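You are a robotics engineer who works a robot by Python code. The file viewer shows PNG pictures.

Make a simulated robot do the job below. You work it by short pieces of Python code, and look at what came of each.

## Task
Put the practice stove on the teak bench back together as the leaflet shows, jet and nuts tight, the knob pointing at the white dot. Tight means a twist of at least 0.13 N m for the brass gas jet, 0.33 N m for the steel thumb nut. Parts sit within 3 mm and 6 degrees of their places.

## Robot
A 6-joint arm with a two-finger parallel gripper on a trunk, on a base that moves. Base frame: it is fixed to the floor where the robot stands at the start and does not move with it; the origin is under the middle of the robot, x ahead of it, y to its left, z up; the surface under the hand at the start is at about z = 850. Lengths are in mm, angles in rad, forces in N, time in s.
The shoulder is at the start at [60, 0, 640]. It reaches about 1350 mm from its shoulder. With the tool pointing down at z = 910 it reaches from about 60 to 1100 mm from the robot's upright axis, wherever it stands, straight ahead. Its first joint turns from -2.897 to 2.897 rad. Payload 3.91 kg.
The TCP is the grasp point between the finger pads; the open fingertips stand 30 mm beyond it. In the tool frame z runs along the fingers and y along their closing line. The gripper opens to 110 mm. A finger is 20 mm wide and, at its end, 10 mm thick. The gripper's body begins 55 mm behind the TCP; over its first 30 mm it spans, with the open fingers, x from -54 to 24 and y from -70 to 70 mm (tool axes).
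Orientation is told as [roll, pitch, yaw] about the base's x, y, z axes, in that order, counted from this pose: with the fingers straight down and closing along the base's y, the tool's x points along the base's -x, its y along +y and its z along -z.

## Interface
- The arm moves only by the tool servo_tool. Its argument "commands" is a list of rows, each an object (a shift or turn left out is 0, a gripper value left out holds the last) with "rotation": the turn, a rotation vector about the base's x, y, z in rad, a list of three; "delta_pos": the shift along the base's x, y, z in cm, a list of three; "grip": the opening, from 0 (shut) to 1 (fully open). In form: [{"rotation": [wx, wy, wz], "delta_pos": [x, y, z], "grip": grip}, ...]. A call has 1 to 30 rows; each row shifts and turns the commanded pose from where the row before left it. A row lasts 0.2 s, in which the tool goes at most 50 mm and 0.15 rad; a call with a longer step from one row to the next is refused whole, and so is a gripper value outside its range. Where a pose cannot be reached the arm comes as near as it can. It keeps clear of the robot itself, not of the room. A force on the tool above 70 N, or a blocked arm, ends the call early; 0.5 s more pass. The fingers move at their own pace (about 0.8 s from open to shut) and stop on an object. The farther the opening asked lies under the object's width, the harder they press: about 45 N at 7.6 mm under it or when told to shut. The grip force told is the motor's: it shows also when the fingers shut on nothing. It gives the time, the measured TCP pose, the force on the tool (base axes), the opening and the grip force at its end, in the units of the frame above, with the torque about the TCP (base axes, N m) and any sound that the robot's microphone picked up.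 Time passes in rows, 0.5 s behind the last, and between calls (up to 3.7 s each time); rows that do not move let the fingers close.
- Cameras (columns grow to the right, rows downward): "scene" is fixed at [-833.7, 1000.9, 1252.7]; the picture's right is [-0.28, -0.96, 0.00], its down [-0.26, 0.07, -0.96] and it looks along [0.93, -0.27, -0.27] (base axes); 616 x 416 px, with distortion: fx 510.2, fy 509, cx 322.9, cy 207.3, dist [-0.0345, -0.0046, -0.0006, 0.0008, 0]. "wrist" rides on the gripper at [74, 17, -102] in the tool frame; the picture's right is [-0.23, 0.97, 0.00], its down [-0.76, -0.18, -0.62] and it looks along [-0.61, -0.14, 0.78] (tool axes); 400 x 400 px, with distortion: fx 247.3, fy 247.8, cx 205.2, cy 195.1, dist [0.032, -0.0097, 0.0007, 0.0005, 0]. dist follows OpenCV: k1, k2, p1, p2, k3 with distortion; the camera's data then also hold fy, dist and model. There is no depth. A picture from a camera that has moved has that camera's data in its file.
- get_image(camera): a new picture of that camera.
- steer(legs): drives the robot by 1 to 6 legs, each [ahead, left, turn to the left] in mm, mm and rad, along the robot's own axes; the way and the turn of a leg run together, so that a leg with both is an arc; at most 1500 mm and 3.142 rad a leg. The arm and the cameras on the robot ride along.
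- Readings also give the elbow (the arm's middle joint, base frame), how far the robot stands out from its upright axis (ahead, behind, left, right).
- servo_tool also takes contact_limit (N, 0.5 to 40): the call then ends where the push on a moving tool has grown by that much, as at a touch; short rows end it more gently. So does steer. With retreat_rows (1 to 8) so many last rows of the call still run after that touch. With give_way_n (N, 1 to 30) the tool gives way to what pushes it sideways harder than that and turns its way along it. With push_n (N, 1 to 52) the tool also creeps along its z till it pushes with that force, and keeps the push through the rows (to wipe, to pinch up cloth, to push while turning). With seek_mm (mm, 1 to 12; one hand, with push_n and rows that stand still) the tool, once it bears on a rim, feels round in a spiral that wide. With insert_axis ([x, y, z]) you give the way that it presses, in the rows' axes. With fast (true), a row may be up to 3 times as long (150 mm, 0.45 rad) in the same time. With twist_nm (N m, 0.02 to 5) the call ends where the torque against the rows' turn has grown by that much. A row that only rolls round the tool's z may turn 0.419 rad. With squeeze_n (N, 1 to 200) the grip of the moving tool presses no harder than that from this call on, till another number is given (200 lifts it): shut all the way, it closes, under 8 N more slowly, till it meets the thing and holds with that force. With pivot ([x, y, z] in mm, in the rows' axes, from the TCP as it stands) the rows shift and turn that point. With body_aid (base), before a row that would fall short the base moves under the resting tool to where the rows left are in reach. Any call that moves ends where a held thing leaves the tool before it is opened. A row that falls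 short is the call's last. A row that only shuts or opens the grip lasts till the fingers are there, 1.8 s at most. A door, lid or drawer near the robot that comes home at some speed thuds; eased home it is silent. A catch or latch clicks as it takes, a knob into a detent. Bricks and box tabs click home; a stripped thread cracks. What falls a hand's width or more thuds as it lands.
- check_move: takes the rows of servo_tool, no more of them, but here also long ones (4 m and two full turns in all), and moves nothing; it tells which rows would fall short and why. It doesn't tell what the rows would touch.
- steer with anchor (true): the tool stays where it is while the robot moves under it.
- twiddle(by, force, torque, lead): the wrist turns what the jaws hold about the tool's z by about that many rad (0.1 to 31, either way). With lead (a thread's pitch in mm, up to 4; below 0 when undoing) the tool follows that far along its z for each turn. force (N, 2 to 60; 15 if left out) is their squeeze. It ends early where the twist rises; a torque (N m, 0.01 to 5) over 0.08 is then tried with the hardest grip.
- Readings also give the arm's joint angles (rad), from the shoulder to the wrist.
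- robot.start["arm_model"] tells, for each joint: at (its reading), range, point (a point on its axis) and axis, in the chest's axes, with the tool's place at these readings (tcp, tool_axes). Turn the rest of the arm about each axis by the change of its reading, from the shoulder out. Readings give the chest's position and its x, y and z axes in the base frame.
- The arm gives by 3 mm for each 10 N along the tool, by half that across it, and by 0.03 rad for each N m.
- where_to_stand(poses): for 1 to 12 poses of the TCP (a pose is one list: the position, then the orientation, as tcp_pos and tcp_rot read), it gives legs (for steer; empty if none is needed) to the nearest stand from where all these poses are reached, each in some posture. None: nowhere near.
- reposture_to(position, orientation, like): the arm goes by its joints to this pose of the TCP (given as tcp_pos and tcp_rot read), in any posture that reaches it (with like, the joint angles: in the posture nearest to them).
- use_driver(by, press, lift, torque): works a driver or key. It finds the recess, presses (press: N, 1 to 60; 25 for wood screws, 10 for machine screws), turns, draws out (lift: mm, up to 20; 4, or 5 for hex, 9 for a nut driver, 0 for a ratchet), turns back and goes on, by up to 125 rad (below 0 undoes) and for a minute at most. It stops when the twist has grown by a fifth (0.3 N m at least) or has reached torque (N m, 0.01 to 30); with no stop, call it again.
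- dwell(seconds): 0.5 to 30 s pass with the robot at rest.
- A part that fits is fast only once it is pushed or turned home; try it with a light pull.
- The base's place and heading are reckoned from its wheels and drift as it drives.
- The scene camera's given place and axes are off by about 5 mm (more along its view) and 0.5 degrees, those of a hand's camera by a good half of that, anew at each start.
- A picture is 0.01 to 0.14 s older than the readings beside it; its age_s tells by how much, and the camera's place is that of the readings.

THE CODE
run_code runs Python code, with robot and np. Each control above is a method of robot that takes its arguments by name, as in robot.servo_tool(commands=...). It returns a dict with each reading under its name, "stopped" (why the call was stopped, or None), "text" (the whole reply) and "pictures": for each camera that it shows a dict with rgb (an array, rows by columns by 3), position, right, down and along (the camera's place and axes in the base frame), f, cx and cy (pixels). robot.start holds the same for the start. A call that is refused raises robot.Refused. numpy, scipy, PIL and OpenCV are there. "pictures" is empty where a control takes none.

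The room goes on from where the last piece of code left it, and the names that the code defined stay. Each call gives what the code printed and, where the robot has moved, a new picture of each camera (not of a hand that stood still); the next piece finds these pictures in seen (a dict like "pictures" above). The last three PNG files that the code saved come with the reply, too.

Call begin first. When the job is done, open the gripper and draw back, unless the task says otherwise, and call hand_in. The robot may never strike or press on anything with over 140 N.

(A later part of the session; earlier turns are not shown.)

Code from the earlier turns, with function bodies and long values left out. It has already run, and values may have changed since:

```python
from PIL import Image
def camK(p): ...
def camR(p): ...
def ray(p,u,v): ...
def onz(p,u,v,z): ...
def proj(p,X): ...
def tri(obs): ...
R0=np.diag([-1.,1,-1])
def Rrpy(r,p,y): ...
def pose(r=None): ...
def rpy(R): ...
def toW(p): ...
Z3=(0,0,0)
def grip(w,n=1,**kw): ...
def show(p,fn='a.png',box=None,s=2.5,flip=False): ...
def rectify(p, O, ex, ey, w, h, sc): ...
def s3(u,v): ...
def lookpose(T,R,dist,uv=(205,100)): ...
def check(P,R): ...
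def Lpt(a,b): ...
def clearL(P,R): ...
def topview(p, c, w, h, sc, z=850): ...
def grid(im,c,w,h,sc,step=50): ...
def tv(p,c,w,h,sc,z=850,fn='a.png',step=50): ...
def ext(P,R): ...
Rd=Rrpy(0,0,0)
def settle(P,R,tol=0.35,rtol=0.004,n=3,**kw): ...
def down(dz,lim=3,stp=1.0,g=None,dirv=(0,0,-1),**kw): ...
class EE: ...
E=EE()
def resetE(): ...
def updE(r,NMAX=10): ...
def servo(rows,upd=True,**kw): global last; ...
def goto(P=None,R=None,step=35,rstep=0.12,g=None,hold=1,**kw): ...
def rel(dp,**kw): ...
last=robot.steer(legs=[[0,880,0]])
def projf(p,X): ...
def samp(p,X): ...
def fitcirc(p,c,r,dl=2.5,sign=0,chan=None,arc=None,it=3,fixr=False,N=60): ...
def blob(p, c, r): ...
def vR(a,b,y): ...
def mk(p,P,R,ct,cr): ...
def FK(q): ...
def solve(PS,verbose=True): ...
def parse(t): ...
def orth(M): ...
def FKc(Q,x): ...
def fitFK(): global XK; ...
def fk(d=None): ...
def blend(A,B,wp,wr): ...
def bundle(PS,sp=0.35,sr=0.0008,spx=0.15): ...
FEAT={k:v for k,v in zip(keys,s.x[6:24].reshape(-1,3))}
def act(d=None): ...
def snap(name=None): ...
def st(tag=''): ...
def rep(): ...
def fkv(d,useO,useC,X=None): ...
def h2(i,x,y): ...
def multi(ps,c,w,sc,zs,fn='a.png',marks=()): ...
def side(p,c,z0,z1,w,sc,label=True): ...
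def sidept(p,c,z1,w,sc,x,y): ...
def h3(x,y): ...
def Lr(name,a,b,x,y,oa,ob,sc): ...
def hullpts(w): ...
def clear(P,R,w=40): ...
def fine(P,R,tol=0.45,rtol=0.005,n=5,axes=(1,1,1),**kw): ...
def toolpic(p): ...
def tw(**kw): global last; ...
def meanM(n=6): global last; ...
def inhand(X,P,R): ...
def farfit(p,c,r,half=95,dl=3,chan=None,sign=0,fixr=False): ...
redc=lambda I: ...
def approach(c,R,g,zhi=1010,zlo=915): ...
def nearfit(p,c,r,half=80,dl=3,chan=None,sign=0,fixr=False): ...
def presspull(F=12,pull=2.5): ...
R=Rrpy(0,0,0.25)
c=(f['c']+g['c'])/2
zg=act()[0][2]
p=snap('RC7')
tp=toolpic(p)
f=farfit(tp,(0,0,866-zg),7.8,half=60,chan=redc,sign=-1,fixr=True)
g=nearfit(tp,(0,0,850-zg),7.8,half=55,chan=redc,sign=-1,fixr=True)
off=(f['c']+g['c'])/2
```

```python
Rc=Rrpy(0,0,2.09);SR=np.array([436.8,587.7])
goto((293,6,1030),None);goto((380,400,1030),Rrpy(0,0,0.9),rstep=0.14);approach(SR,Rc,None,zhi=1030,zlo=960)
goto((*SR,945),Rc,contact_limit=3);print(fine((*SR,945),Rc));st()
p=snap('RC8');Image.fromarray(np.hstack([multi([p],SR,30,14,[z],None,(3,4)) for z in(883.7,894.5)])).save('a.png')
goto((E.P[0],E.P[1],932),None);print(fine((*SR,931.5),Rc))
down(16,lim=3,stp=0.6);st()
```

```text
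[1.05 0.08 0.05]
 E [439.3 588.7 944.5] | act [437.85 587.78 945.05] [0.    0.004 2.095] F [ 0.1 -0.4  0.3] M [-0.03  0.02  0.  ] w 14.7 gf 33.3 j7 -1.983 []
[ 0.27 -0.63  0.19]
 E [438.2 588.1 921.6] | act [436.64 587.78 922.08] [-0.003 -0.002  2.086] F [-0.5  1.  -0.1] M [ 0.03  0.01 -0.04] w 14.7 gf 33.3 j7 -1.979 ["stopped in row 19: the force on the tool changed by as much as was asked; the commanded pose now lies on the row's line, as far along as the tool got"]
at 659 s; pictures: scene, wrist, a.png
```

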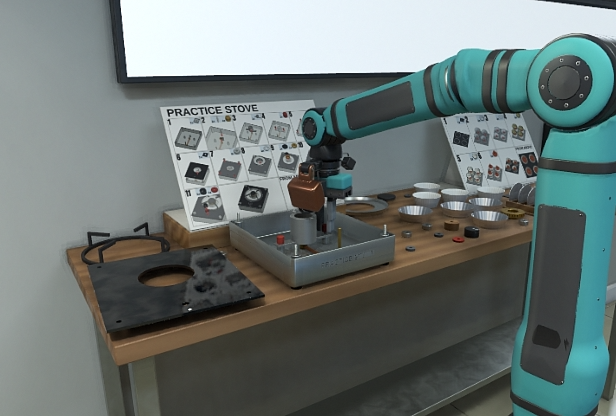

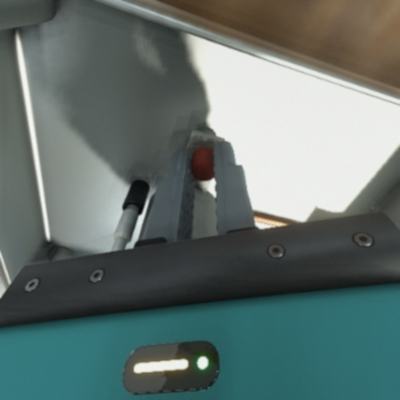

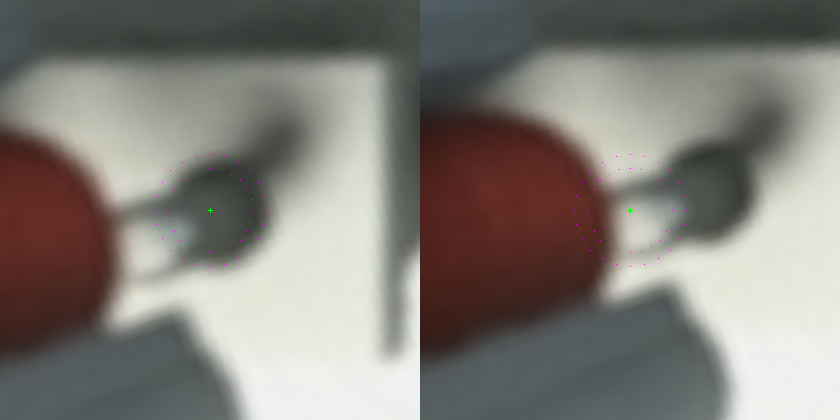

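```python
servo([(Z3,Z3,None)]*10,push_n=10);st()
print(presspull())
grip(24);rel((0,0,50),step=12);rel((0,0,50))
goto((400,630,1020),Rd,g=110,rstep=0.14);goto((370,645,985),vR(0,-0.6,0),hold=2);q=snap('RC9');print(clear(E.P,E.R))
Image.fromarray(side(q,(436.5,645.3),860,950,170,7)).save('a.png')
```

```text
E [436.8 588.2 917.2] | act [437.08 587.51 916.94] [-0.004 -0.002  2.087] F [-2.4  2.4 11.7] M [ 0.04 -0.01  0.03] w 14.8 gf 33.0 j7 -1.981 ['mean force: [-3.08, 0.63, 7.01]', 'heard: snap']
press E [436.8 588.2 917.2] | act [437.12 587.15 916.94] [-0.005 -0.003  2.085] F [-2.1  2.5 12.5] M [-0.02 -0.02  0.01] w 14.8 gf 33.1 j7 -1.981 ['mean force: [-2.65, 1.81, 11.47]']
pull E [436.8 588.2 923.8] | act [436.24 587.71 917.55] [-0.003 -0.004  2.087] F [-0.8  2.  -4.6] M [0.03 0.04 0.  ] w 14.8 gf 33.9 j7 -1.981 ['mean force: [-1.87, 1.91, -4.04]']
True
{'leaf': 183.4, 'wall': 342.0, 'bodyz': 1015.3}
at 676 s; pictures: scene, wrist, a.png
```

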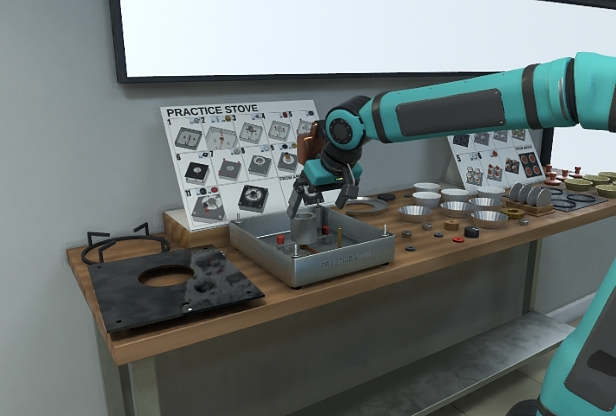

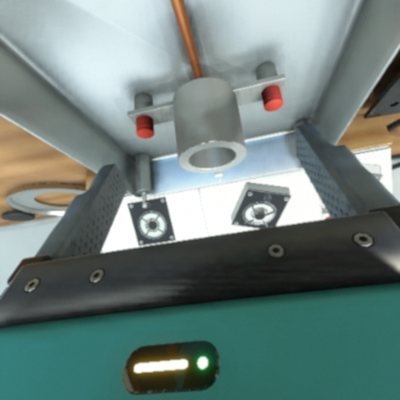

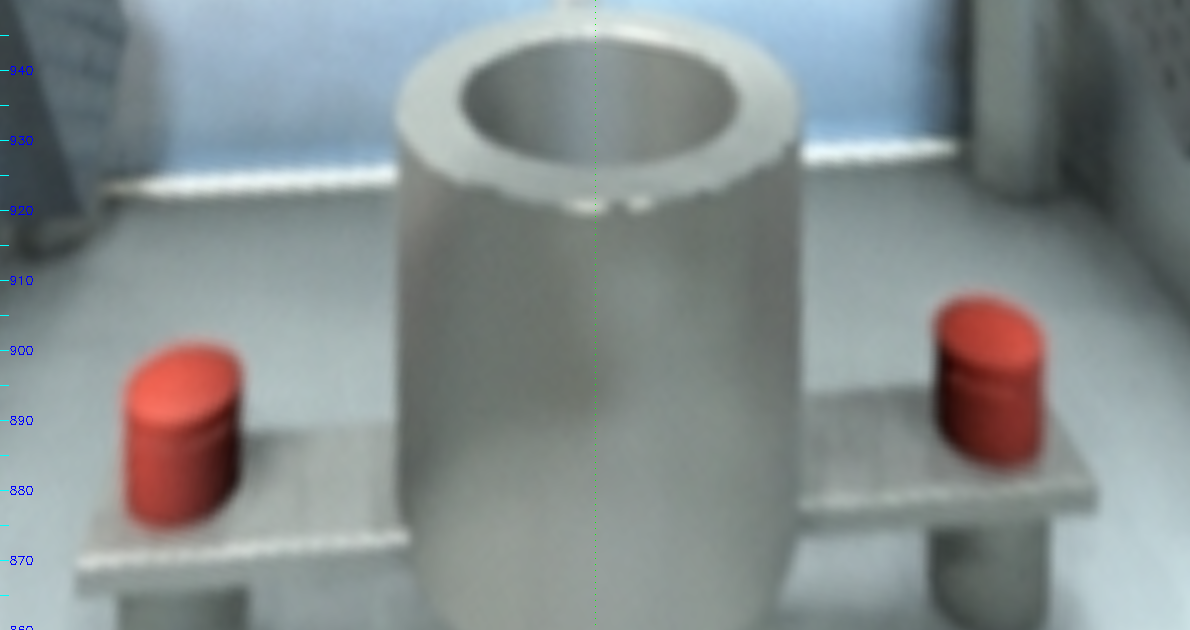

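```python
def pick_ring(c,rh,R,g,sq=20,ztip=0.6,zlo=905):
    approach(c,R,g,zlo=zlo)
    p=snap();f=fitcirc(p,blob(p,c,rh),rh,dl=2,sign=1);print('hole',f['c'].round(2),round(f['r'],2),f['inl'])
    assert f['inl']>0.7 and np.linalg.norm(f['c'][:2]-np.array(c[:2]))<4.5
    c=f['c']
    goto((c[0],c[1],890),R,step=8);fine((c[0],c[1],887),R,axes=(1,1,0.3))
    down(11,lim=2.5,stp=0.6);st('touch');zt=act()[0][2]
    assert last['stopped'] and 878<zt<882.5
    rel((0,0,ztip));fine((c[0],c[1],zt+ztip),R,axes=(1,1,0),tol=0.7,n=2)
    grip(0,squeeze_n=sq);st('grip');zg=act()[0][2]
    rel((0,0,30),step=10);p=snap();tp=toolpic(p);hz=c[2]-850-30-(zg-zt)
    f=fitcirc(tp,blob(tp,(0,0,hz),rh),rh,dl=2,sign=1);print('in hand',f['c'].round(2),round(f['r'],2),f['inl'],'w',last['width'])
    multi([tp],(0,0),36,12,[hz],'h.png',(rh,))
    return f['c']
goto((340,520,1020),Rd)
hw=pick_ring(FEAT['wA'],3.4,Rd,34)
```

```text
hole [318.17 434.15 855.03] 3.62 1.0
touch E [318.5 434.9 880.7] | act [317.93 434.89 879.94] [-0.     0.006 -0.   ] F [ 0.2 -0.6  0.6] M [ 0.02 -0.05 -0.03] w 34.1 gf 0.0 j7 -0.218 ["stopped in row 18: the force on the tool changed by as much as was asked; the commanded pose now lies on the row's line, as far along as the tool got"]
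grip E [318.4 434.9 880.9] | act [318.46 434.14 880.29] [-0.005  0.003 -0.001] F [ 0.2 -0.7  0.3] M [-0.01  0.    0.03] w 19.5 gf 17.6 j7 -0.216 ['mean force: [-0.05, -0.14, 0.02]']
in hand [ -0.     0.11 -25.32] 3.72 0.9833333333333333 w 19.5
at 692 s; pictures: scene, wrist, h.png
```

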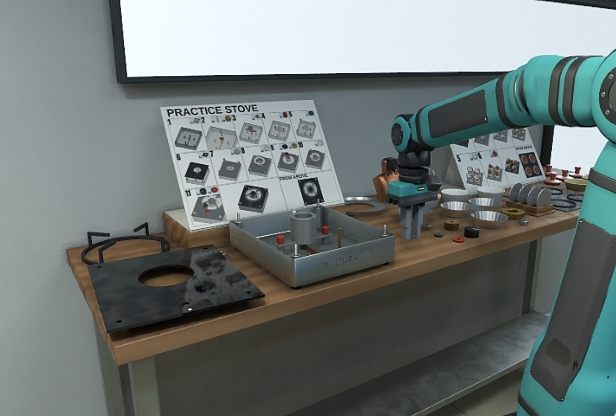

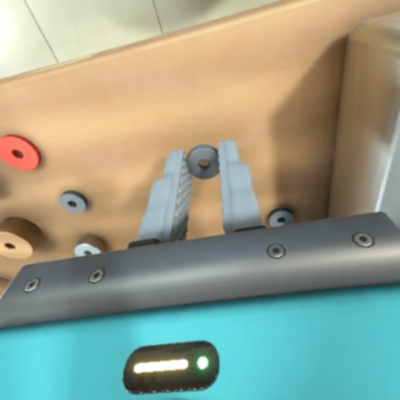

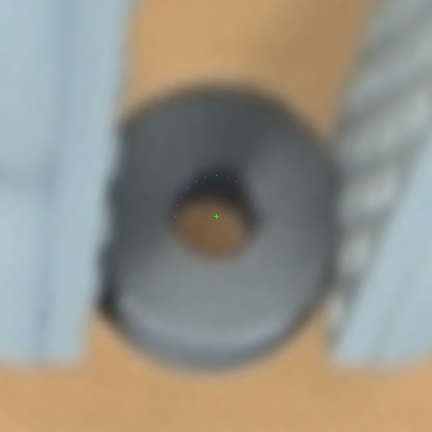

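```python
STUD=dict(FR=np.array([287.9,538.3]),FL=np.array([286.8,752.4]),BL=np.array([539.6,752.6]),BR=np.array([540.8,538.4]))
def over(c,R,z=985,zp=915.0,rp=9.0):
    assert clear((c[0],c[1],945),R,30)['leaf']>3,clear((c[0],c[1],945),R,30)
    approach(c,R,None,zhi=1020,zlo=z);fine((c[0],c[1],z),R,n=2)
    p=snap('over');f=nearfit(p,(c[0],c[1],zp),rp,half=100,dl=1.8)
    print('post',f['c'].round(2),round(f['r'],2),f['inl'])
    Image.fromarray(np.hstack([multi([p],c,30,14,[zz],None,rr) for zz,rr in((zp,(3,rp)),(936.5,(3,)))])).save('a.png')
    return f
f=over(STUD['FR'],Rd)
```

```text
post [287.69 537.79 915.  ] 9.14 0.95
at 696 s; pictures: scene, wrist, a.png
```

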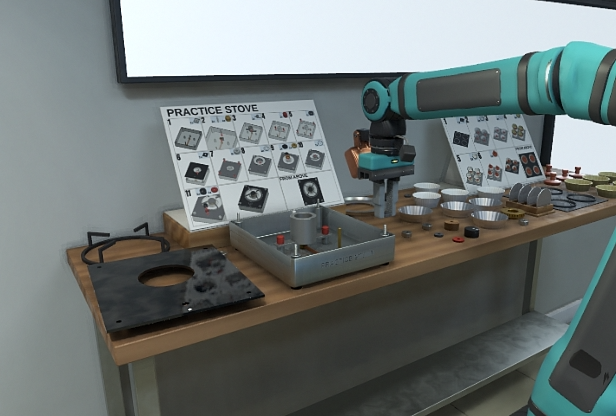

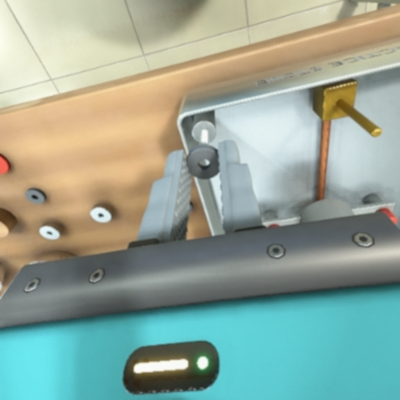

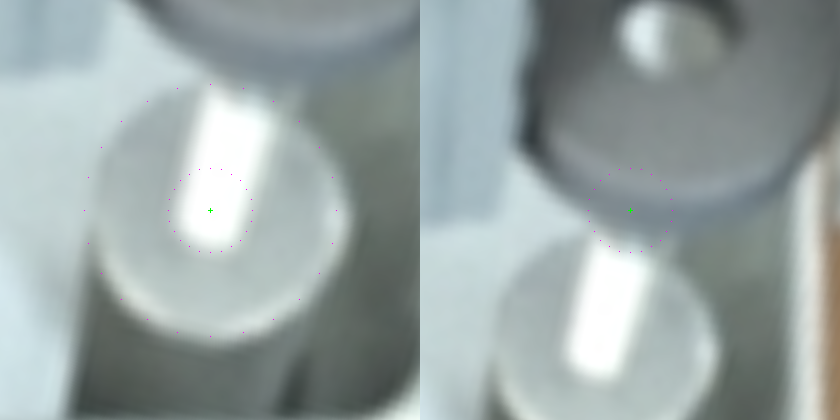

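```python
def tgt(c,R,h): return np.array(c[:2])-(R@R0@np.array([h[0],h[1],0]))[:2]
c=tgt((f['c'][:2]*0.7+STUD['FR']*0.3),Rd,hw)
goto((E.P[0],E.P[1],972),None);print(fine((*c,970.5),Rd,axes=(1,1,0.3)))
down(12,lim=2,stp=0.5);st()
p=snap();show(p,box=(150,100,260,210),s=7)
```

```text
[ 0.2   0.63 -0.4 ]
 E [288.3 537.9 964.4] | act [287.78 536.84 964.38] [ 0.004 -0.003  0.   ] F [-0.1  1.1 -0.2] M [ 0.04 -0.03 -0.01] w 19.5 gf 18.0 j7 0.017 ["stopped in row 16: the force on the tool changed by as much as was asked; the commanded pose now lies on the row's line, as far along as the tool got"]
at 703 s; pictures: scene, wrist, a.png
```

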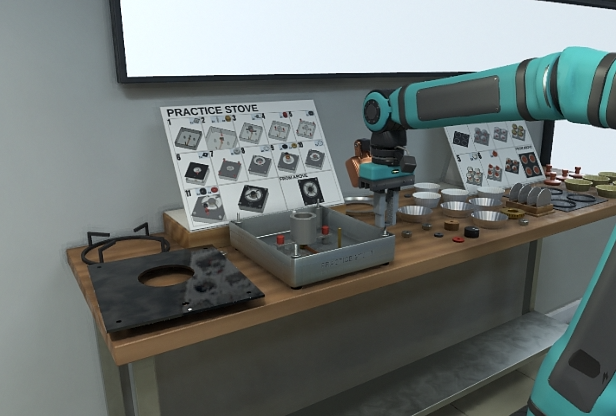

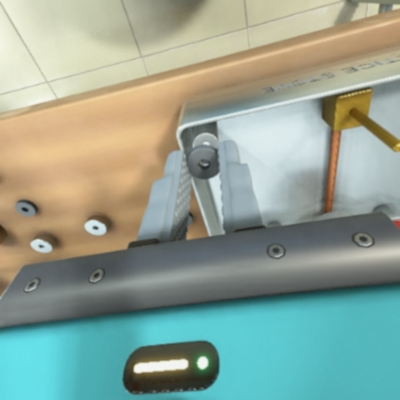

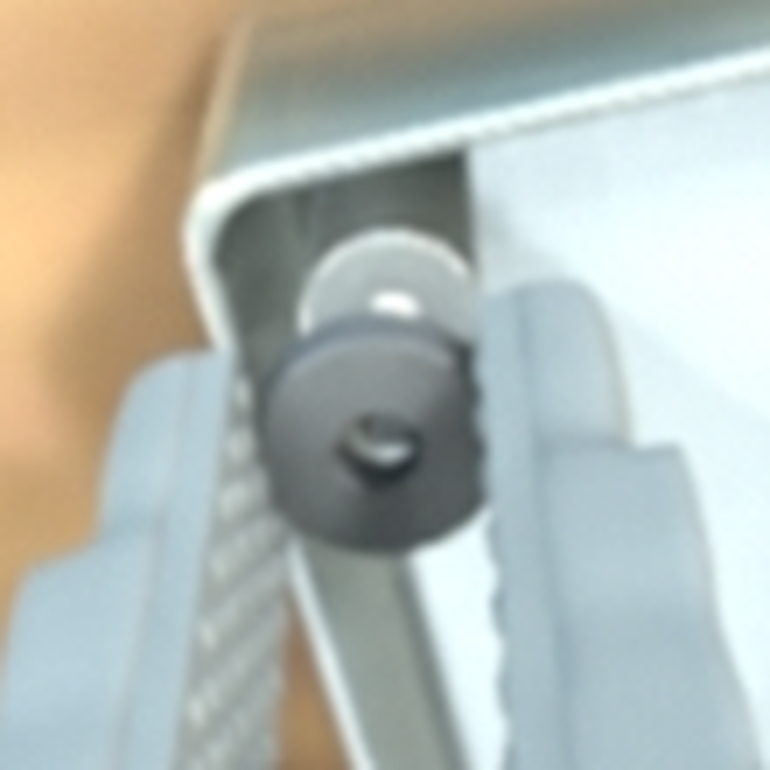

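```python
def slide_down(c,zend,lim=3,tries=6,stp=0.7):
    for k in range(tries):
        P,R=act()
        if P[2]<zend+1.2 and last['stopped']: return True
        e=np.array([c[0]-P[0],c[1]-P[1],0])
        if np.linalg.norm(e)>0.35: servo([(e*0.7,Z3,None),(Z3,Z3,None)],upd=False)
        down(min(P[2]-zend+3.5,30*stp),lim=lim,stp=stp,upd=False);st('sd')
    return act()[0][2]<zend+1.2
print(slide_down(c,945.3))
p=snap();show(p,box=(150,100,260,210),s=7)
```

```text
sd E [288.3 538.6 948. ] | act [288.52 538.02 947.46] [ 0.004 -0.     0.   ] F [0.4 0.7 0.2] M [ 0.03 -0.02  0.03] w 19.5 gf 18.5 j7 0.021 ["stopped in row 28: the force on the tool changed by as much as was asked; the commanded pose now lies on the row's line, as far along as the tool got"]
sd E [287.7 538.4 945.1] | act [288.31 538.05 945.72] [ 0.001 -0.001 -0.001] F [ 0.4 -0.3  0. ] M [0.02 0.02 0.01] w 19.5 gf 17.5 j7 0.024 ["stopped in row 7: the force on the tool changed by as much as was asked; the commanded pose now lies on the row's line, as far along as the tool got"]
True
at 712 s; pictures: scene, wrist, a.png
```

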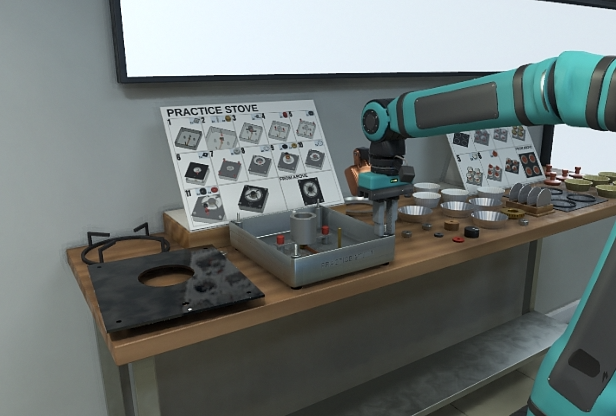

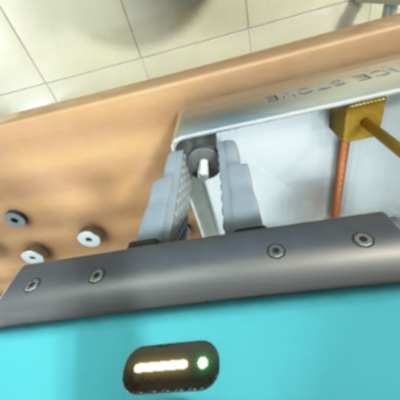

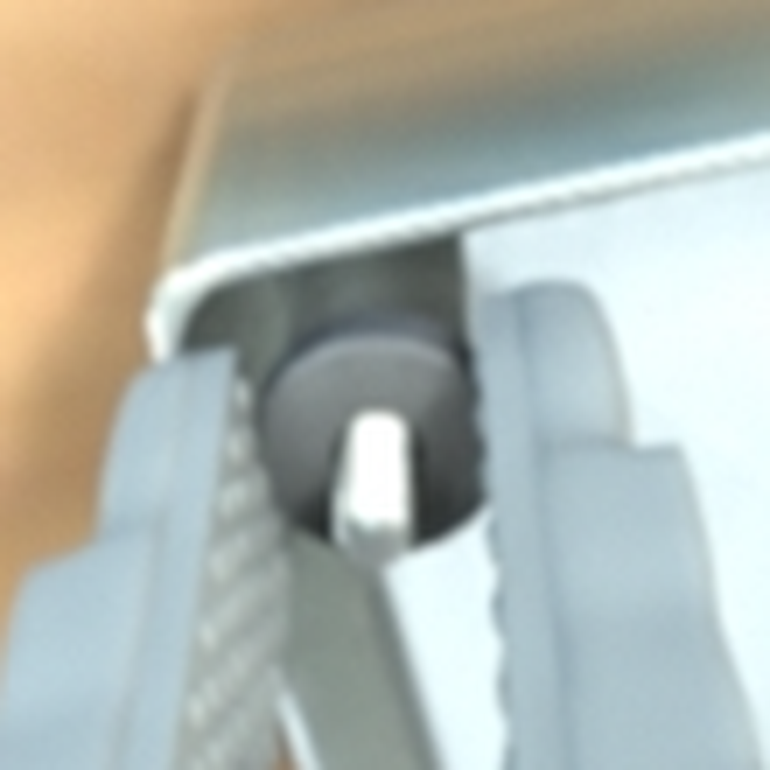

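```python
def release(w=30):
    rel((0,0,0.6));grip(w);rel((0,0,35),step=12)
def place_washer(k,R,hw):
    f=over(STUD[k],R);assert np.linalg.norm(f['c'][:2]-STUD[k])<1.8
    c=tgt((f['c'][:2]*0.6+STUD[k]*0.4),R,hw)
    goto((E.P[0],E.P[1],972),None);print(fine((*c,970.5),R,axes=(1,1,0.3)))
    down(12,lim=2,stp=0.5);st()
    ok=slide_down(c,945.5,tries=5);print(ok)
    show(snap(),'b.png',box=(150,100,260,210),s=5);return ok
release();show(snap(),'c.png',box=(150,80,260,190),s=5)
hw=pick_ring(FEAT['wB'],3.5,Rd,32)
if place_washer('FL',Rd,hw): release()
```

```text
hole [351.5  310.64 855.01] 3.61 1.0
touch E [351.2 310.6 880.4] | act [351.29 310.33 880.13] [0.002 0.003 0.001] F [-0.3  0.9  0.5] M [-0.01  0.03  0.  ] w 31.7 gf 0.1 j7 -0.452 ["stopped in row 15: the force on the tool changed by as much as was asked; the commanded pose now lies on the row's line, as far along as the tool got"]
grip E [351.5 310.6 881.2] | act [351.22 310.61 880.77] [0.    0.    0.001] F [-0.1 -1.1 -0.3] M [ 0.01 -0.    0.  ] w 19.9 gf 17.1 j7 -0.45 ['mean force: [0.13, 0.01, 0.07]']
in hand [  0.46   0.33 -25.63] 3.79 1.0 w 19.9
post [285.9  752.56 915.  ] 8.37 0.875
[-0.08  0.12  1.07]
 E [285.6 753.3 963.6] | act [284.64 752.15 963.56] [-0.002  0.003  0.001] F [ 1.8 -0.8 -1.6] M [-0.03 -0.06  0.04] w 19.9 gf 16.5 j7 0.525 ["stopped in row 17: the force on the tool changed by as much as was asked; the commanded pose now lies on the row's line, as far along as the tool got"]
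sd E [286.4 753.4 946. ] | act [286.39 752.32 946.56] [0.    0.002 0.001] F [-0.1 -0.5  0.4] M [-0.06 -0.01  0.01] w 19.9 gf 16.5 j7 0.522 ["stopped in row 29: the force on the tool changed by as much as was asked; the commanded pose now lies on the row's line, as far along as the tool got"]
True
at 753 s; pictures: scene, wrist, h.png, a.png, b.png
```

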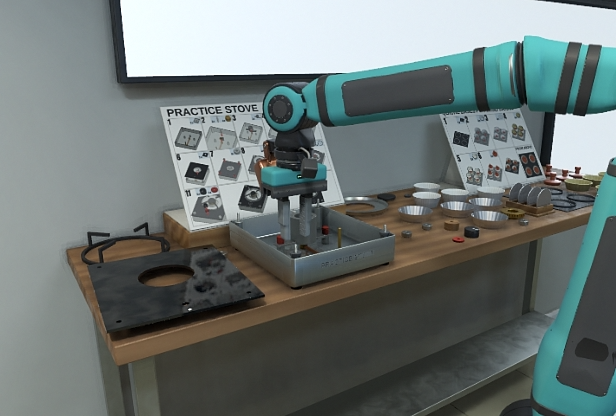

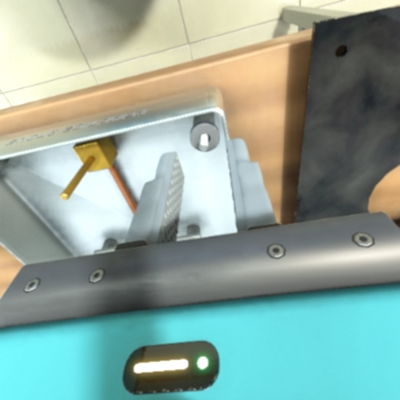

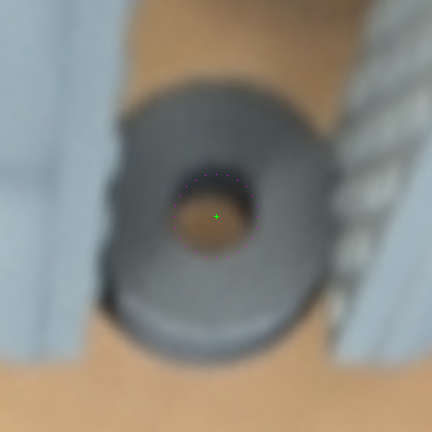

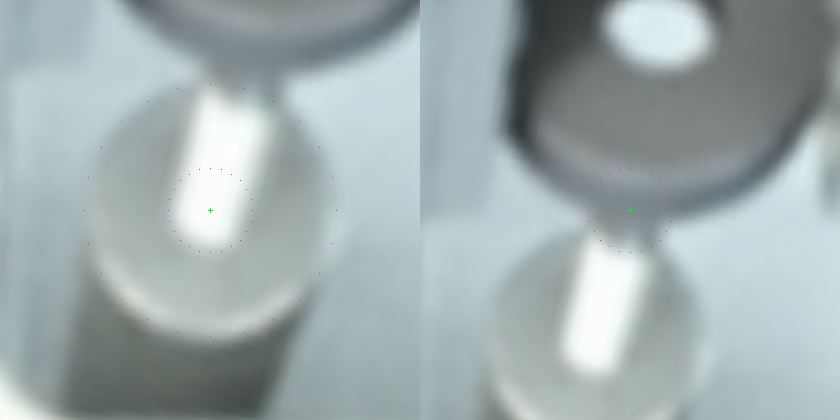

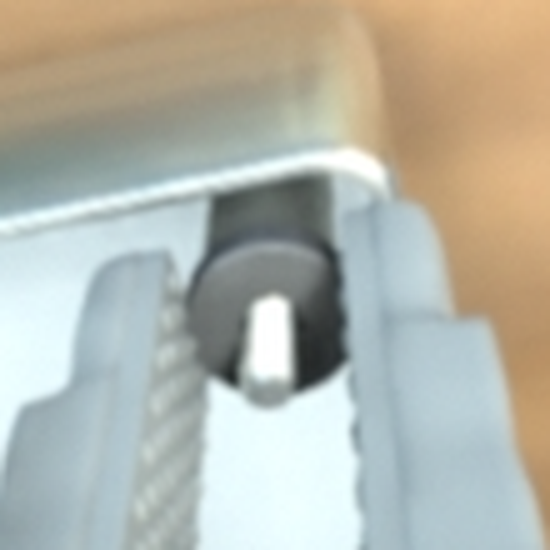

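```python
def over(c,R,z=985,zp=915.0,rp=9.0,zchk=945):
    cl=clear((c[0],c[1],zchk),R,30);print(cl);assert cl['leaf']>3
    approach(c,R,None,zhi=1020,zlo=z);fine((c[0],c[1],z),R,n=2)
    p=snap('over');f=nearfit(p,(c[0],c[1],zp),rp,half=100,dl=1.8,fixr=True)
    print('post',f['c'].round(2),round(f['r'],2),f['inl'])
    Image.fromarray(np.hstack([multi([p],c,30,14,[zz],None,rr) for zz,rr in((zp,(3,rp)),(936.5,(3,)))])).save('a.png')
    return f
Rm=Rrpy(0,0,-1.57);Rp=Rrpy(0,0,1.57)
print(clear((*STUD['BR'],945),Rm,30),clear((*STUD['BR'],945),Rp,30))
hw=pick_ring(FEAT['wC'],3.5,Rm,32)
if place_washer('BR',Rm,hw): release()
```

```text
{'leaf': 10.1, 'wall': 147.2, 'bodyz': 981.0} {'leaf': 10.1, 'wall': 147.2, 'bodyz': 981.0}
hole [408.98 482.74 855.05] 3.5 1.0
touch E [408.8 482.2 879.8] | act [407.88 481.82 880.06] [ 0.002  0.005 -1.571] F [0.2 1.  0.3] M [0.01 0.02 0.02] w 32.0 gf 0.0 j7 1.475 ["stopped in row 17: the force on the tool changed by as much as was asked; the commanded pose now lies on the row's line, as far along as the tool got"]
grip E [408.8 482.9 880.5] | act [408.69 482.76 880.37] [-0.005 -0.001 -1.57 ] F [ 0.1 -0.3  0.6] M [-0.01  0.06  0.01] w 20.0 gf 16.9 j7 1.482 ['mean force: [0.07, 0.17, -0.06]']
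in hand [  4.26  -2.59 -25.27] 4.97 0.5833333333333334 w 20.0
{'leaf': 10.1, 'wall': 147.2, 'bodyz': 981.0}
post [541.47 538.65 915.  ] 9.0 0.875
[-0.5  -1.87  0.67]
 E [544.5 542.4 967.2] | act [543.05 541.37 967.76] [-0.006  0.004 -1.571] F [-0.2  0.5  1.5] M [ 0.04 -0.03 -0.01] w 20.0 gf 18.1 j7 1.588 ["stopped in row 12: the force on the tool changed by as much as was asked; the commanded pose now lies on the row's line, as far along as the tool got"]
sd E [545.  543.4 966.1] | act [542.69 542.41 967.32] [-0.006  0.004 -1.571] F [0.4 0.4 0.5] M [0.02 0.   0.03] w 20.0 gf 17.8 j7 1.59 ["stopped in row 3: the force on the tool changed by as much as was asked; the commanded pose now lies on the row's line, as far along as the tool got"]
sd E [545.8 543.7 966.9] | act [544.24 542.91 966.87] [-0.009  0.002 -1.571] F [-0.6 -0.5  0.8] M [-0.03  0.02 -0.02] w 20.0 gf 17.2 j7 1.592 ["stopped in row 5: the force on the tool changed by as much as was asked; the commanded pose now lies on the row's line, as far along as the tool got"]
sd E [545.4 543.7 966.9] | act [544.13 542.98 966.87] [-0.009  0.002 -1.571] F [ 1.  -1.3  1.6] M [-0.02 -0.   -0.03] w 20.0 gf 17.6 j7 1.592 ["stopped in row 5: the force on the tool changed by as much as was asked; the commanded pose now lies on the row's line, as far along as the tool got"]
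sd E [545.2 543.6 966.8] | act [543.89 543.48 967.5 ] [-0.006  0.004 -1.57 ] F [-0.3  0.   0.9] M [-0.01  0.   -0.01] w 20.0 gf 17.6 j7 1.59 ["stopped in row 3: the force on the tool changed by as much as was asked; the commanded pose now lies on the row's line, as far along as the tool got"]
sd E [545.1 543.1 966.6] | act [543.6  542.03 967.42] [-0.006  0.004 -1.57 ] F [-0.   0.2  1.8] M [-0.   -0.01  0.  ] w 20.0 gf 18.3 j7 1.588 ["stopped in row 4: the force on the tool changed by as much as was asked; the commanded pose now lies on the row's line, as far along as the tool got"]
False
at 791 s; pictures: scene, wrist, h.png, a.png, b.png
```

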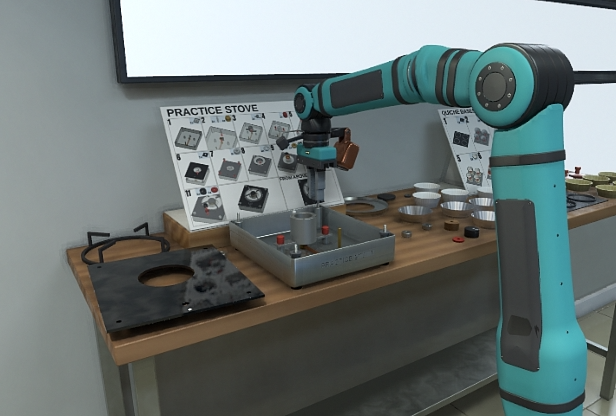

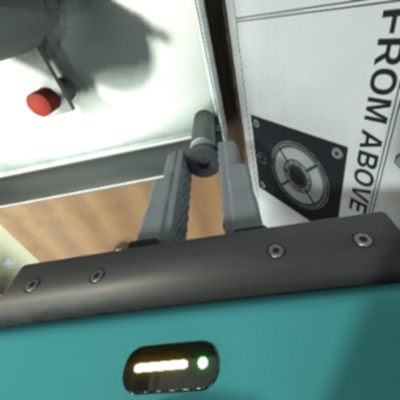

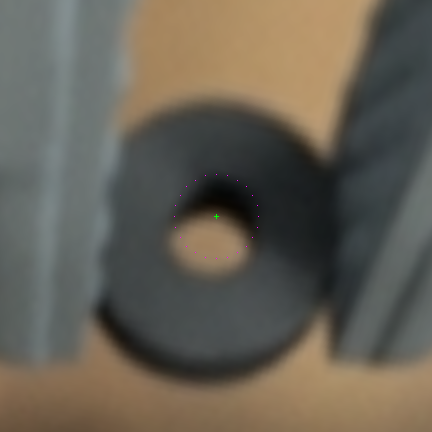

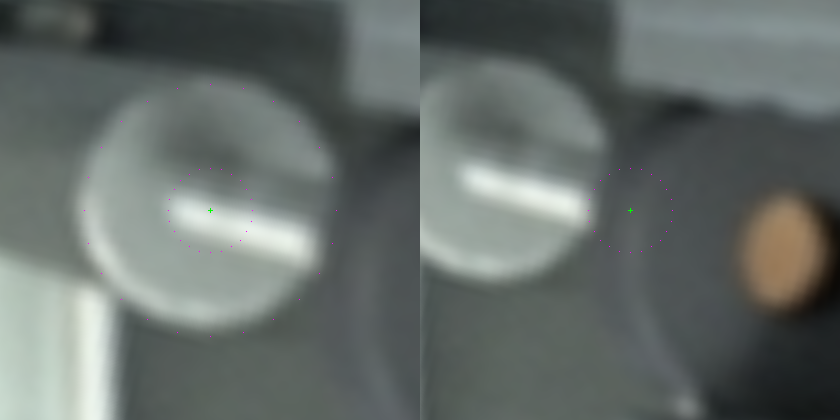

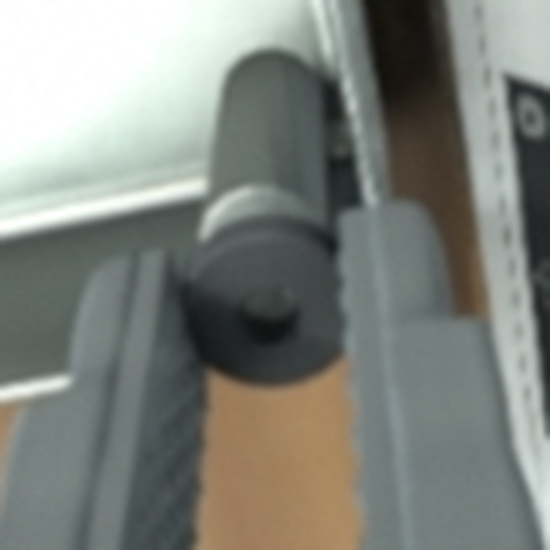

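```python
rel((0,0,18),step=5);tp=toolpic(snap())
def ring_inhand(tp,ztop,h,r):
    a=farfit(tp,(0,0,ztop),r,half=55,dl=3,fixr=True);b=nearfit(tp,(0,0,ztop-h),r,half=55,dl=3,fixr=True)
    print('far',a['c'].round(2),round(a['inl'],2),'near',b['c'].round(2),round(b['inl'],2))
    c=(a['c']*a['inl']**3+b['c']*b['inl']**3)/(a['inl']**3+b['inl']**3);c[2]=ztop
    multi([tp],c,36,12,[ztop],'h.png',(3.5,r));return c
hw=ring_inhand(tp,-25.3,5,10.4);print(hw)
```

```text
far [ -0.68   0.09 -25.3 ] 1.0 near [ -1.33   0.47 -30.3 ] 0.77
[ -0.882   0.211 -25.3  ]
at 792 s; pictures: scene, wrist, h.png
```

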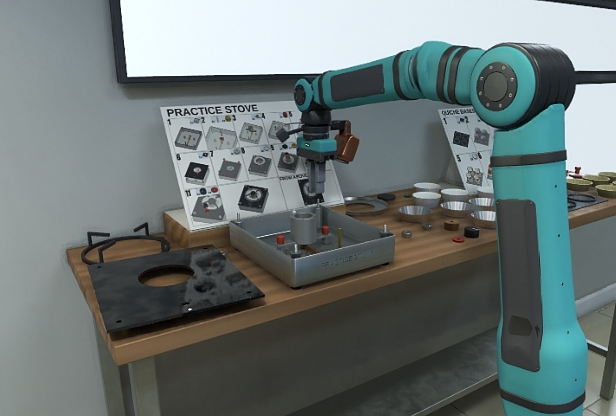

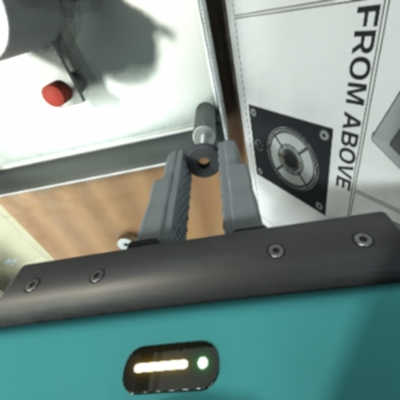

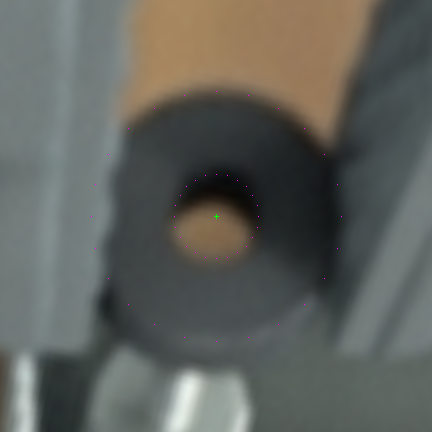

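```python
c=tgt((541.3,538.6),Rm,hw)
goto((*c,973),Rm);print(fine((*c,970.5),Rm,axes=(1,1,0.3)))
down(12,lim=2,stp=0.5);st()
ok=slide_down(c,945.5,tries=4);print(ok)
show(snap(),'b.png',box=(150,100,260,210),s=5)
if ok: release()
```

```text
[0.1  0.12 0.75]
 E [542.  539.  959.5] | act [541.24 538.1  959.34] [-0.    -0.001 -1.571] F [-0.7 -0.4 -0.4] M [ 0.02  0.03 -0.01] w 20.0 gf 17.5 j7 1.587 []
sd E [541.9 538.7 945.9] | act [540.52 537.69 946.78] [-0.    -0.001 -1.571] F [ 0.3 -1.   1.8] M [ 0.03 -0.02  0.  ] w 20.0 gf 17.7 j7 1.587 ["stopped in row 23: the force on the tool changed by as much as was asked; the commanded pose now lies on the row's line, as far along as the tool got"]
sd E [542.3 538.7 945.8] | act [541.22 537.9  946.07] [ 0.     0.001 -1.57 ] F [0.7 1.  0.8] M [ 0.08 -0.06 -0.03] w 20.0 gf 17.5 j7 1.585 ["stopped in row 3: the force on the tool changed by as much as was asked; the commanded pose now lies on the row's line, as far along as the tool got"]
True
at 810 s; pictures: scene, wrist, b.png
```

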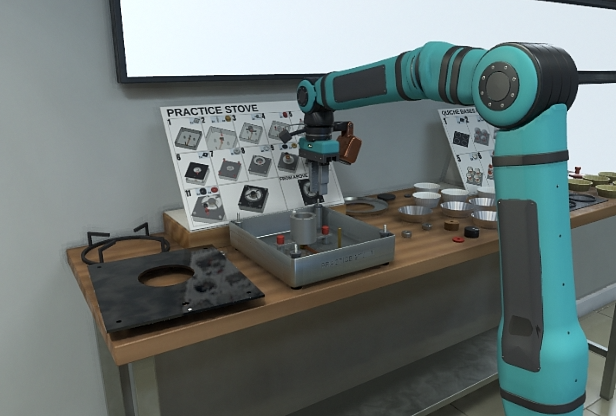

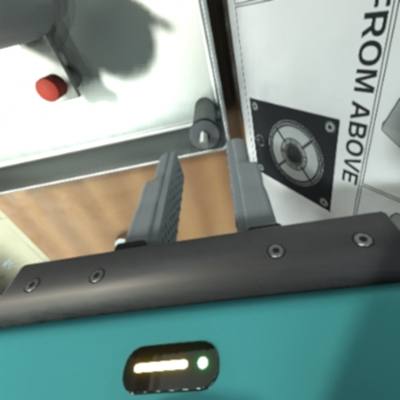

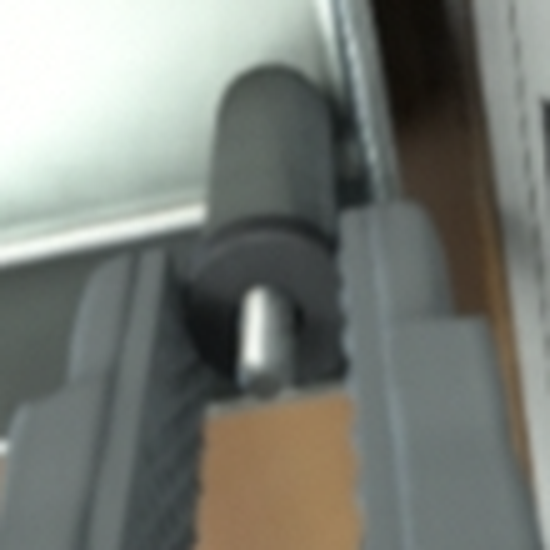

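```python
goto((500,530,1030),Rm);goto((500,300,1030),Rd,g=110,rstep=0.14)
R=vR(0,-0.2,0);print(check((620,140,1020),R));goto((620,140,1020),R,hold=2);st()
p=snap('D1');tv(p,(670,170),340,230,4,z=852,step=10)
```

```text
every row is in reach
 E [ 620.   139.9 1020.2] | act [ 618.84  138.38 1021.86] [-0.    -0.202  0.002] F [-0.  -0.6  0.1] M [ 0.02  0.   -0.03] w 109.9 gf 0.0 j7 -0.536 ['mean force: [0.71, -0.43, -0.05]']
at 817 s; pictures: scene, wrist, a.png
```

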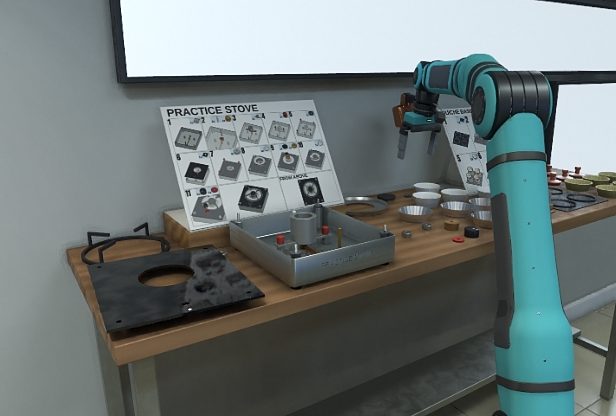

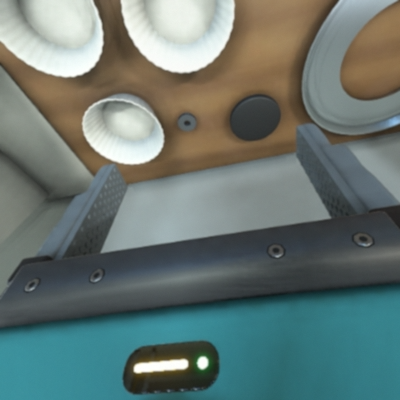

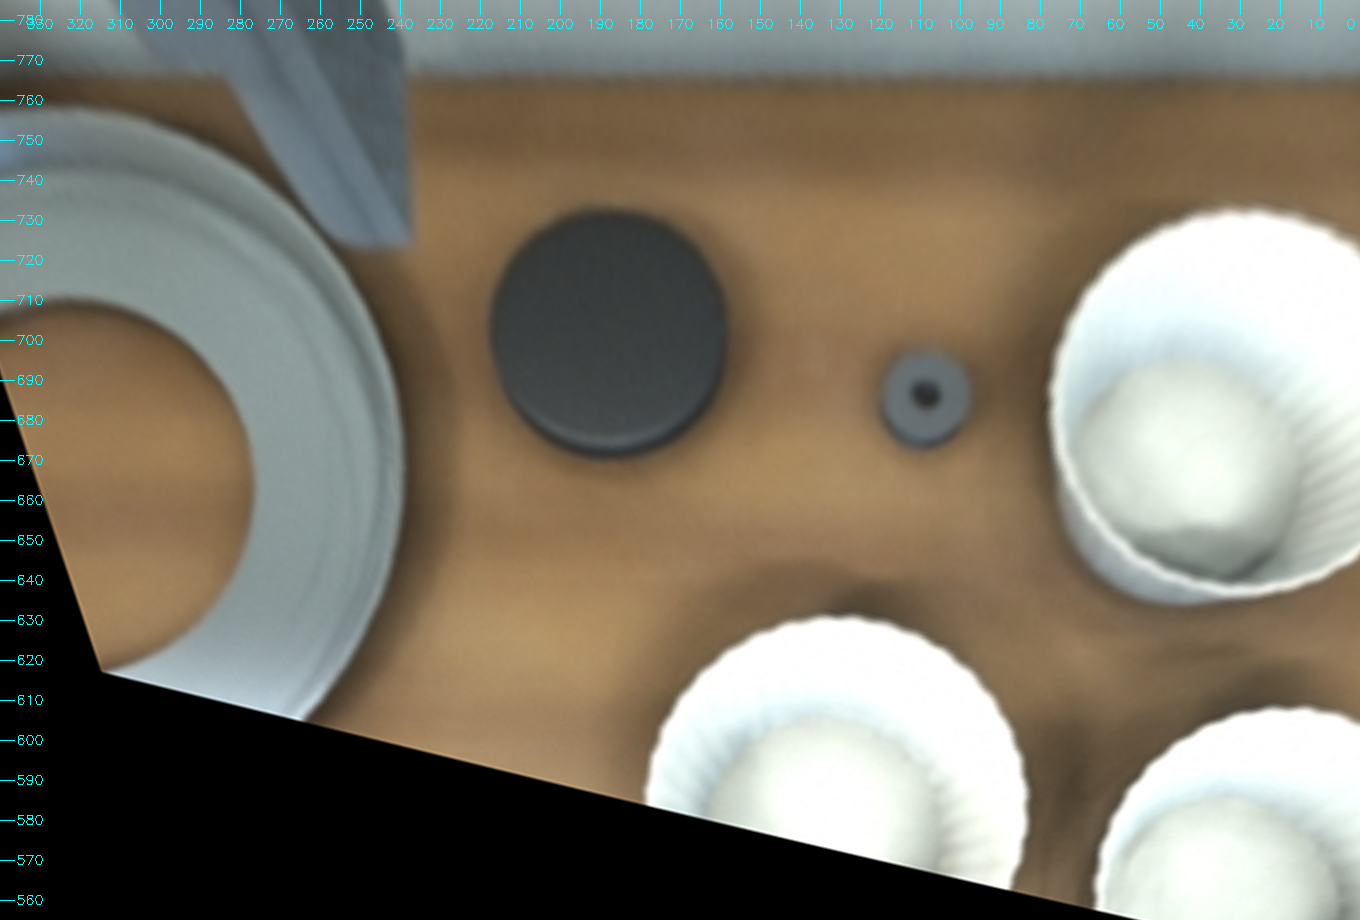

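```python
def pick_ring(c,rh,R,g,sq=20,ztip=0.6,zlo=905,zhi=1010,ro=10.4):
    approach(c,R,g,zlo=zlo,zhi=zhi)
    p=snap();f=fitcirc(p,blob(p,c,rh),rh,dl=2,sign=1);print('hole',f['c'].round(2),round(f['r'],2),f['inl'])
    assert f['inl']>0.7 and np.linalg.norm(f['c'][:2]-np.array(c[:2]))<4.5
    c=f['c']
    goto((c[0],c[1],890),R,step=8,contact_limit=4);fine((c[0],c[1],887),R,axes=(1,1,0.3))
    down(11,lim=2.5,stp=0.6);st('touch');zt=act()[0][2]
    assert last['stopped'] and 878<zt<882.5
    rel((0,0,ztip));fine((c[0],c[1],zt+ztip),R,axes=(1,1,0),tol=0.7,n=2)
    grip(0,squeeze_n=sq);st('grip');zg=act()[0][2]
    rel((0,0,30),step=10);p=snap();tp=toolpic(p);hz=c[2]-850-30-(zg-zt)
    h=ring_inhand(tp,hz,c[2]-850,ro);print('in hand',h,'w',last['width']);assert np.abs(h[:2]).max()<2.5
    return h
goto((590,120,980),Rd,g=32);goto((590,110,980),Rp,rstep=0.14);print(check((684,109,980),Rp),clear((684,109,880),Rp,32))
goto((684,109,975),Rp,contact_limit=4);st();assert not last['stopped']
hw=pick_ring((684,109,855),3.5,Rp,32,zhi=970)
```

```text
every row is in reach {'leaf': 999.0, 'wall': 4.0, 'bodyz': 916.0}
 E [683.8 109.2 974.9] | act [680.31 111.24 975.91] [-0.001 -0.001  1.568] F [-0.3 -0.3 -0.5] M [ 0.02  0.02 -0.01] w 32.0 gf 0.0 j7 -2.059 []
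hole [682.95 110.52 855.  ] 3.57 1.0
touch E [683.5 111.2 879.8] | act [682.52 110.69 881.63] [-0.    -0.001  1.569] F [ 0.  -0.5 -0.4] M [ 0.01 -0.03 -0.01] w 32.1 gf 0.1 j7 -2.059 ["stopped in row 16: the force on the tool changed by as much as was asked; the commanded pose now lies on the row's line, as far along as the tool got"]
grip E [683.5 111.  880.1] | act [682.49 110.58 881.97] [ 0.004 -0.001  1.568] F [ 0.   0.  -0.4] M [-0.02 -0.03  0.02] w 20.3 gf 18.0 j7 -2.058 ['mean force: [0.12, 0.11, 0.39]']
far [ -1.5   -0.06 -25.34] 0.95 near [ -2.38   0.3  -30.34] 1.0
in hand [ -1.972   0.131 -25.339] w 20.3
at 839 s; pictures: scene, wrist, h.png
```

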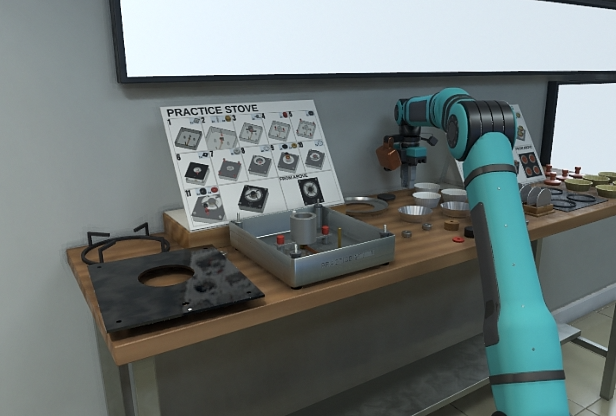

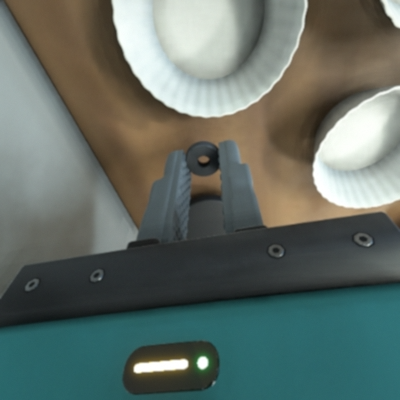

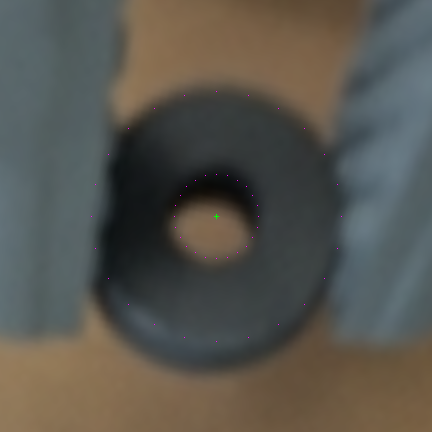

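```python
goto((670,110,975),None);goto((490,150,1020),None);goto((490,752,1020),None)
if place_washer('BL',Rp,hw): release()
```

```text
{'leaf': 11.1, 'wall': 148.4, 'bodyz': 981.0}
post [540.44 752.54 915.  ] 9.0 1.0
[ 0.32  0.08 -0.26]
 E [540.1 755.8 958.3] | act [540.02 754.41 959.36] [-0.002  0.001  1.568] F [0.4 0.6 0. ] M [ 0.02  0.03 -0.01] w 20.2 gf 17.5 j7 -1.229 []
sd E [540.1 755.8 946.1] | act [540.79 753.62 946.58] [-0.002  0.001  1.569] F [-0.8 -0.4  1.6] M [-0.03 -0.03 -0.02] w 20.2 gf 17.6 j7 -1.23 ["stopped in row 21: the force on the tool changed by as much as was asked; the commanded pose now lies on the row's line, as far along as the tool got"]
True
at 865 s; pictures: scene, wrist, a.png, b.png
```

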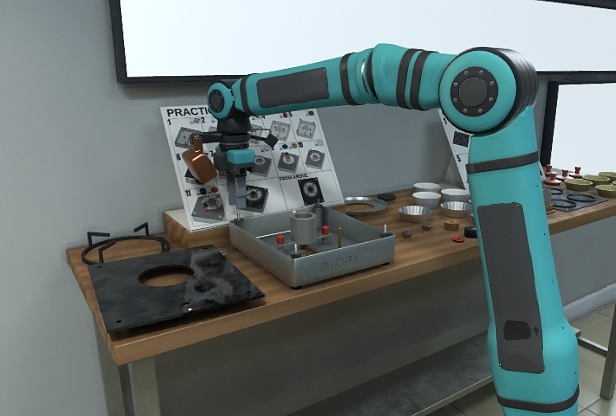

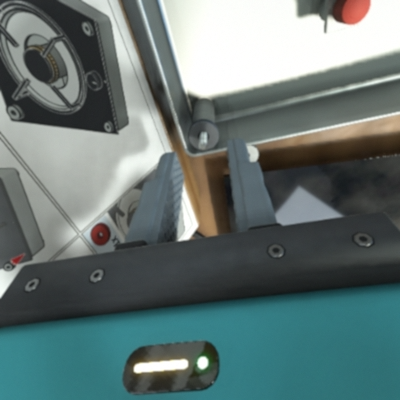

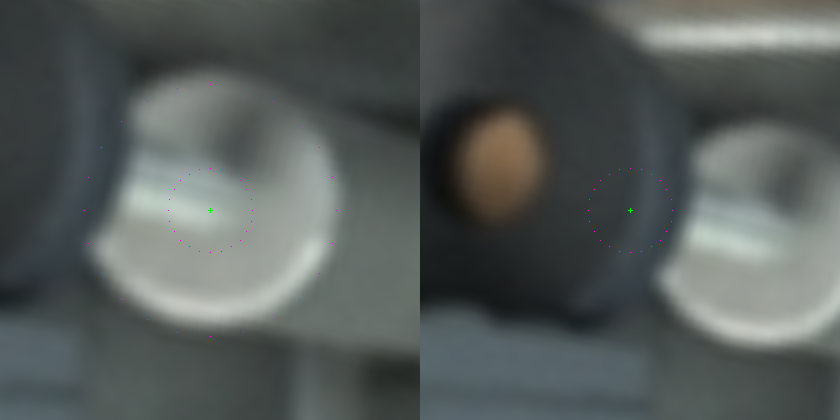

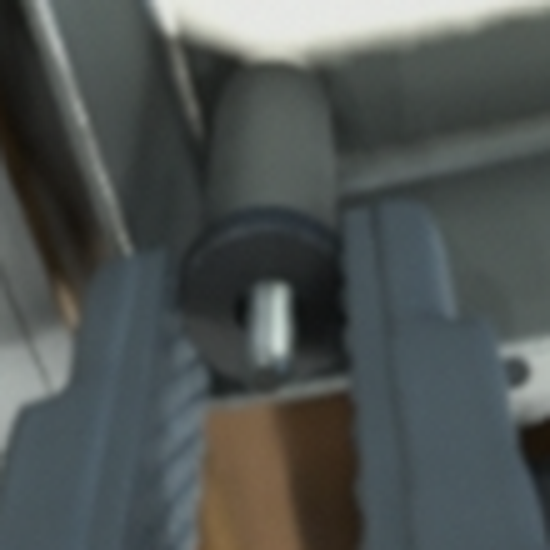

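```python
goto((490,752,1030),None);goto((430,900,1050),Rd,g=110,rstep=0.14)
PV={}
for n,(P,a,b,y) in dict(C=((400,955,1090),0,0,0.22),C2=((430,955,1000),0,0,-1.57),FR=((290,860,980),0,0,0),FL=((300,1060,980),0,0,0),F=((260,960,970),0,-0.5,0),BL=((530,1040,980),0,0,0),BR=((500,850,1000),0,0,0)).items():
    R=vR(a,b,y);cl=clear(P,R,110);assert cl['leaf']>10,cl;goto(P,R,rstep=0.14,hold=2);PV[n]=snap()
gam=lambda im,g=0.6:(255*(im/255.)**g).astype(np.uint8)
tv(dict(PV['C'],rgb=gam(PV['C']['rgb'])),(415,955),340,340,3.5,z=876,fn='a0.png',step=20)
ims=[gam(c['rgb'][:240]) for c in PV.values()]+[np.zeros((240,400,3),np.uint8)]*2
Image.fromarray(np.vstack([np.hstack(ims[i:i+3]) for i in range(0,9,3)])).resize((1800,1080),Image.LANCZOS).save('a1.png')
```

```text
at 884 s; pictures: scene, wrist, a0.png, a1.png
```

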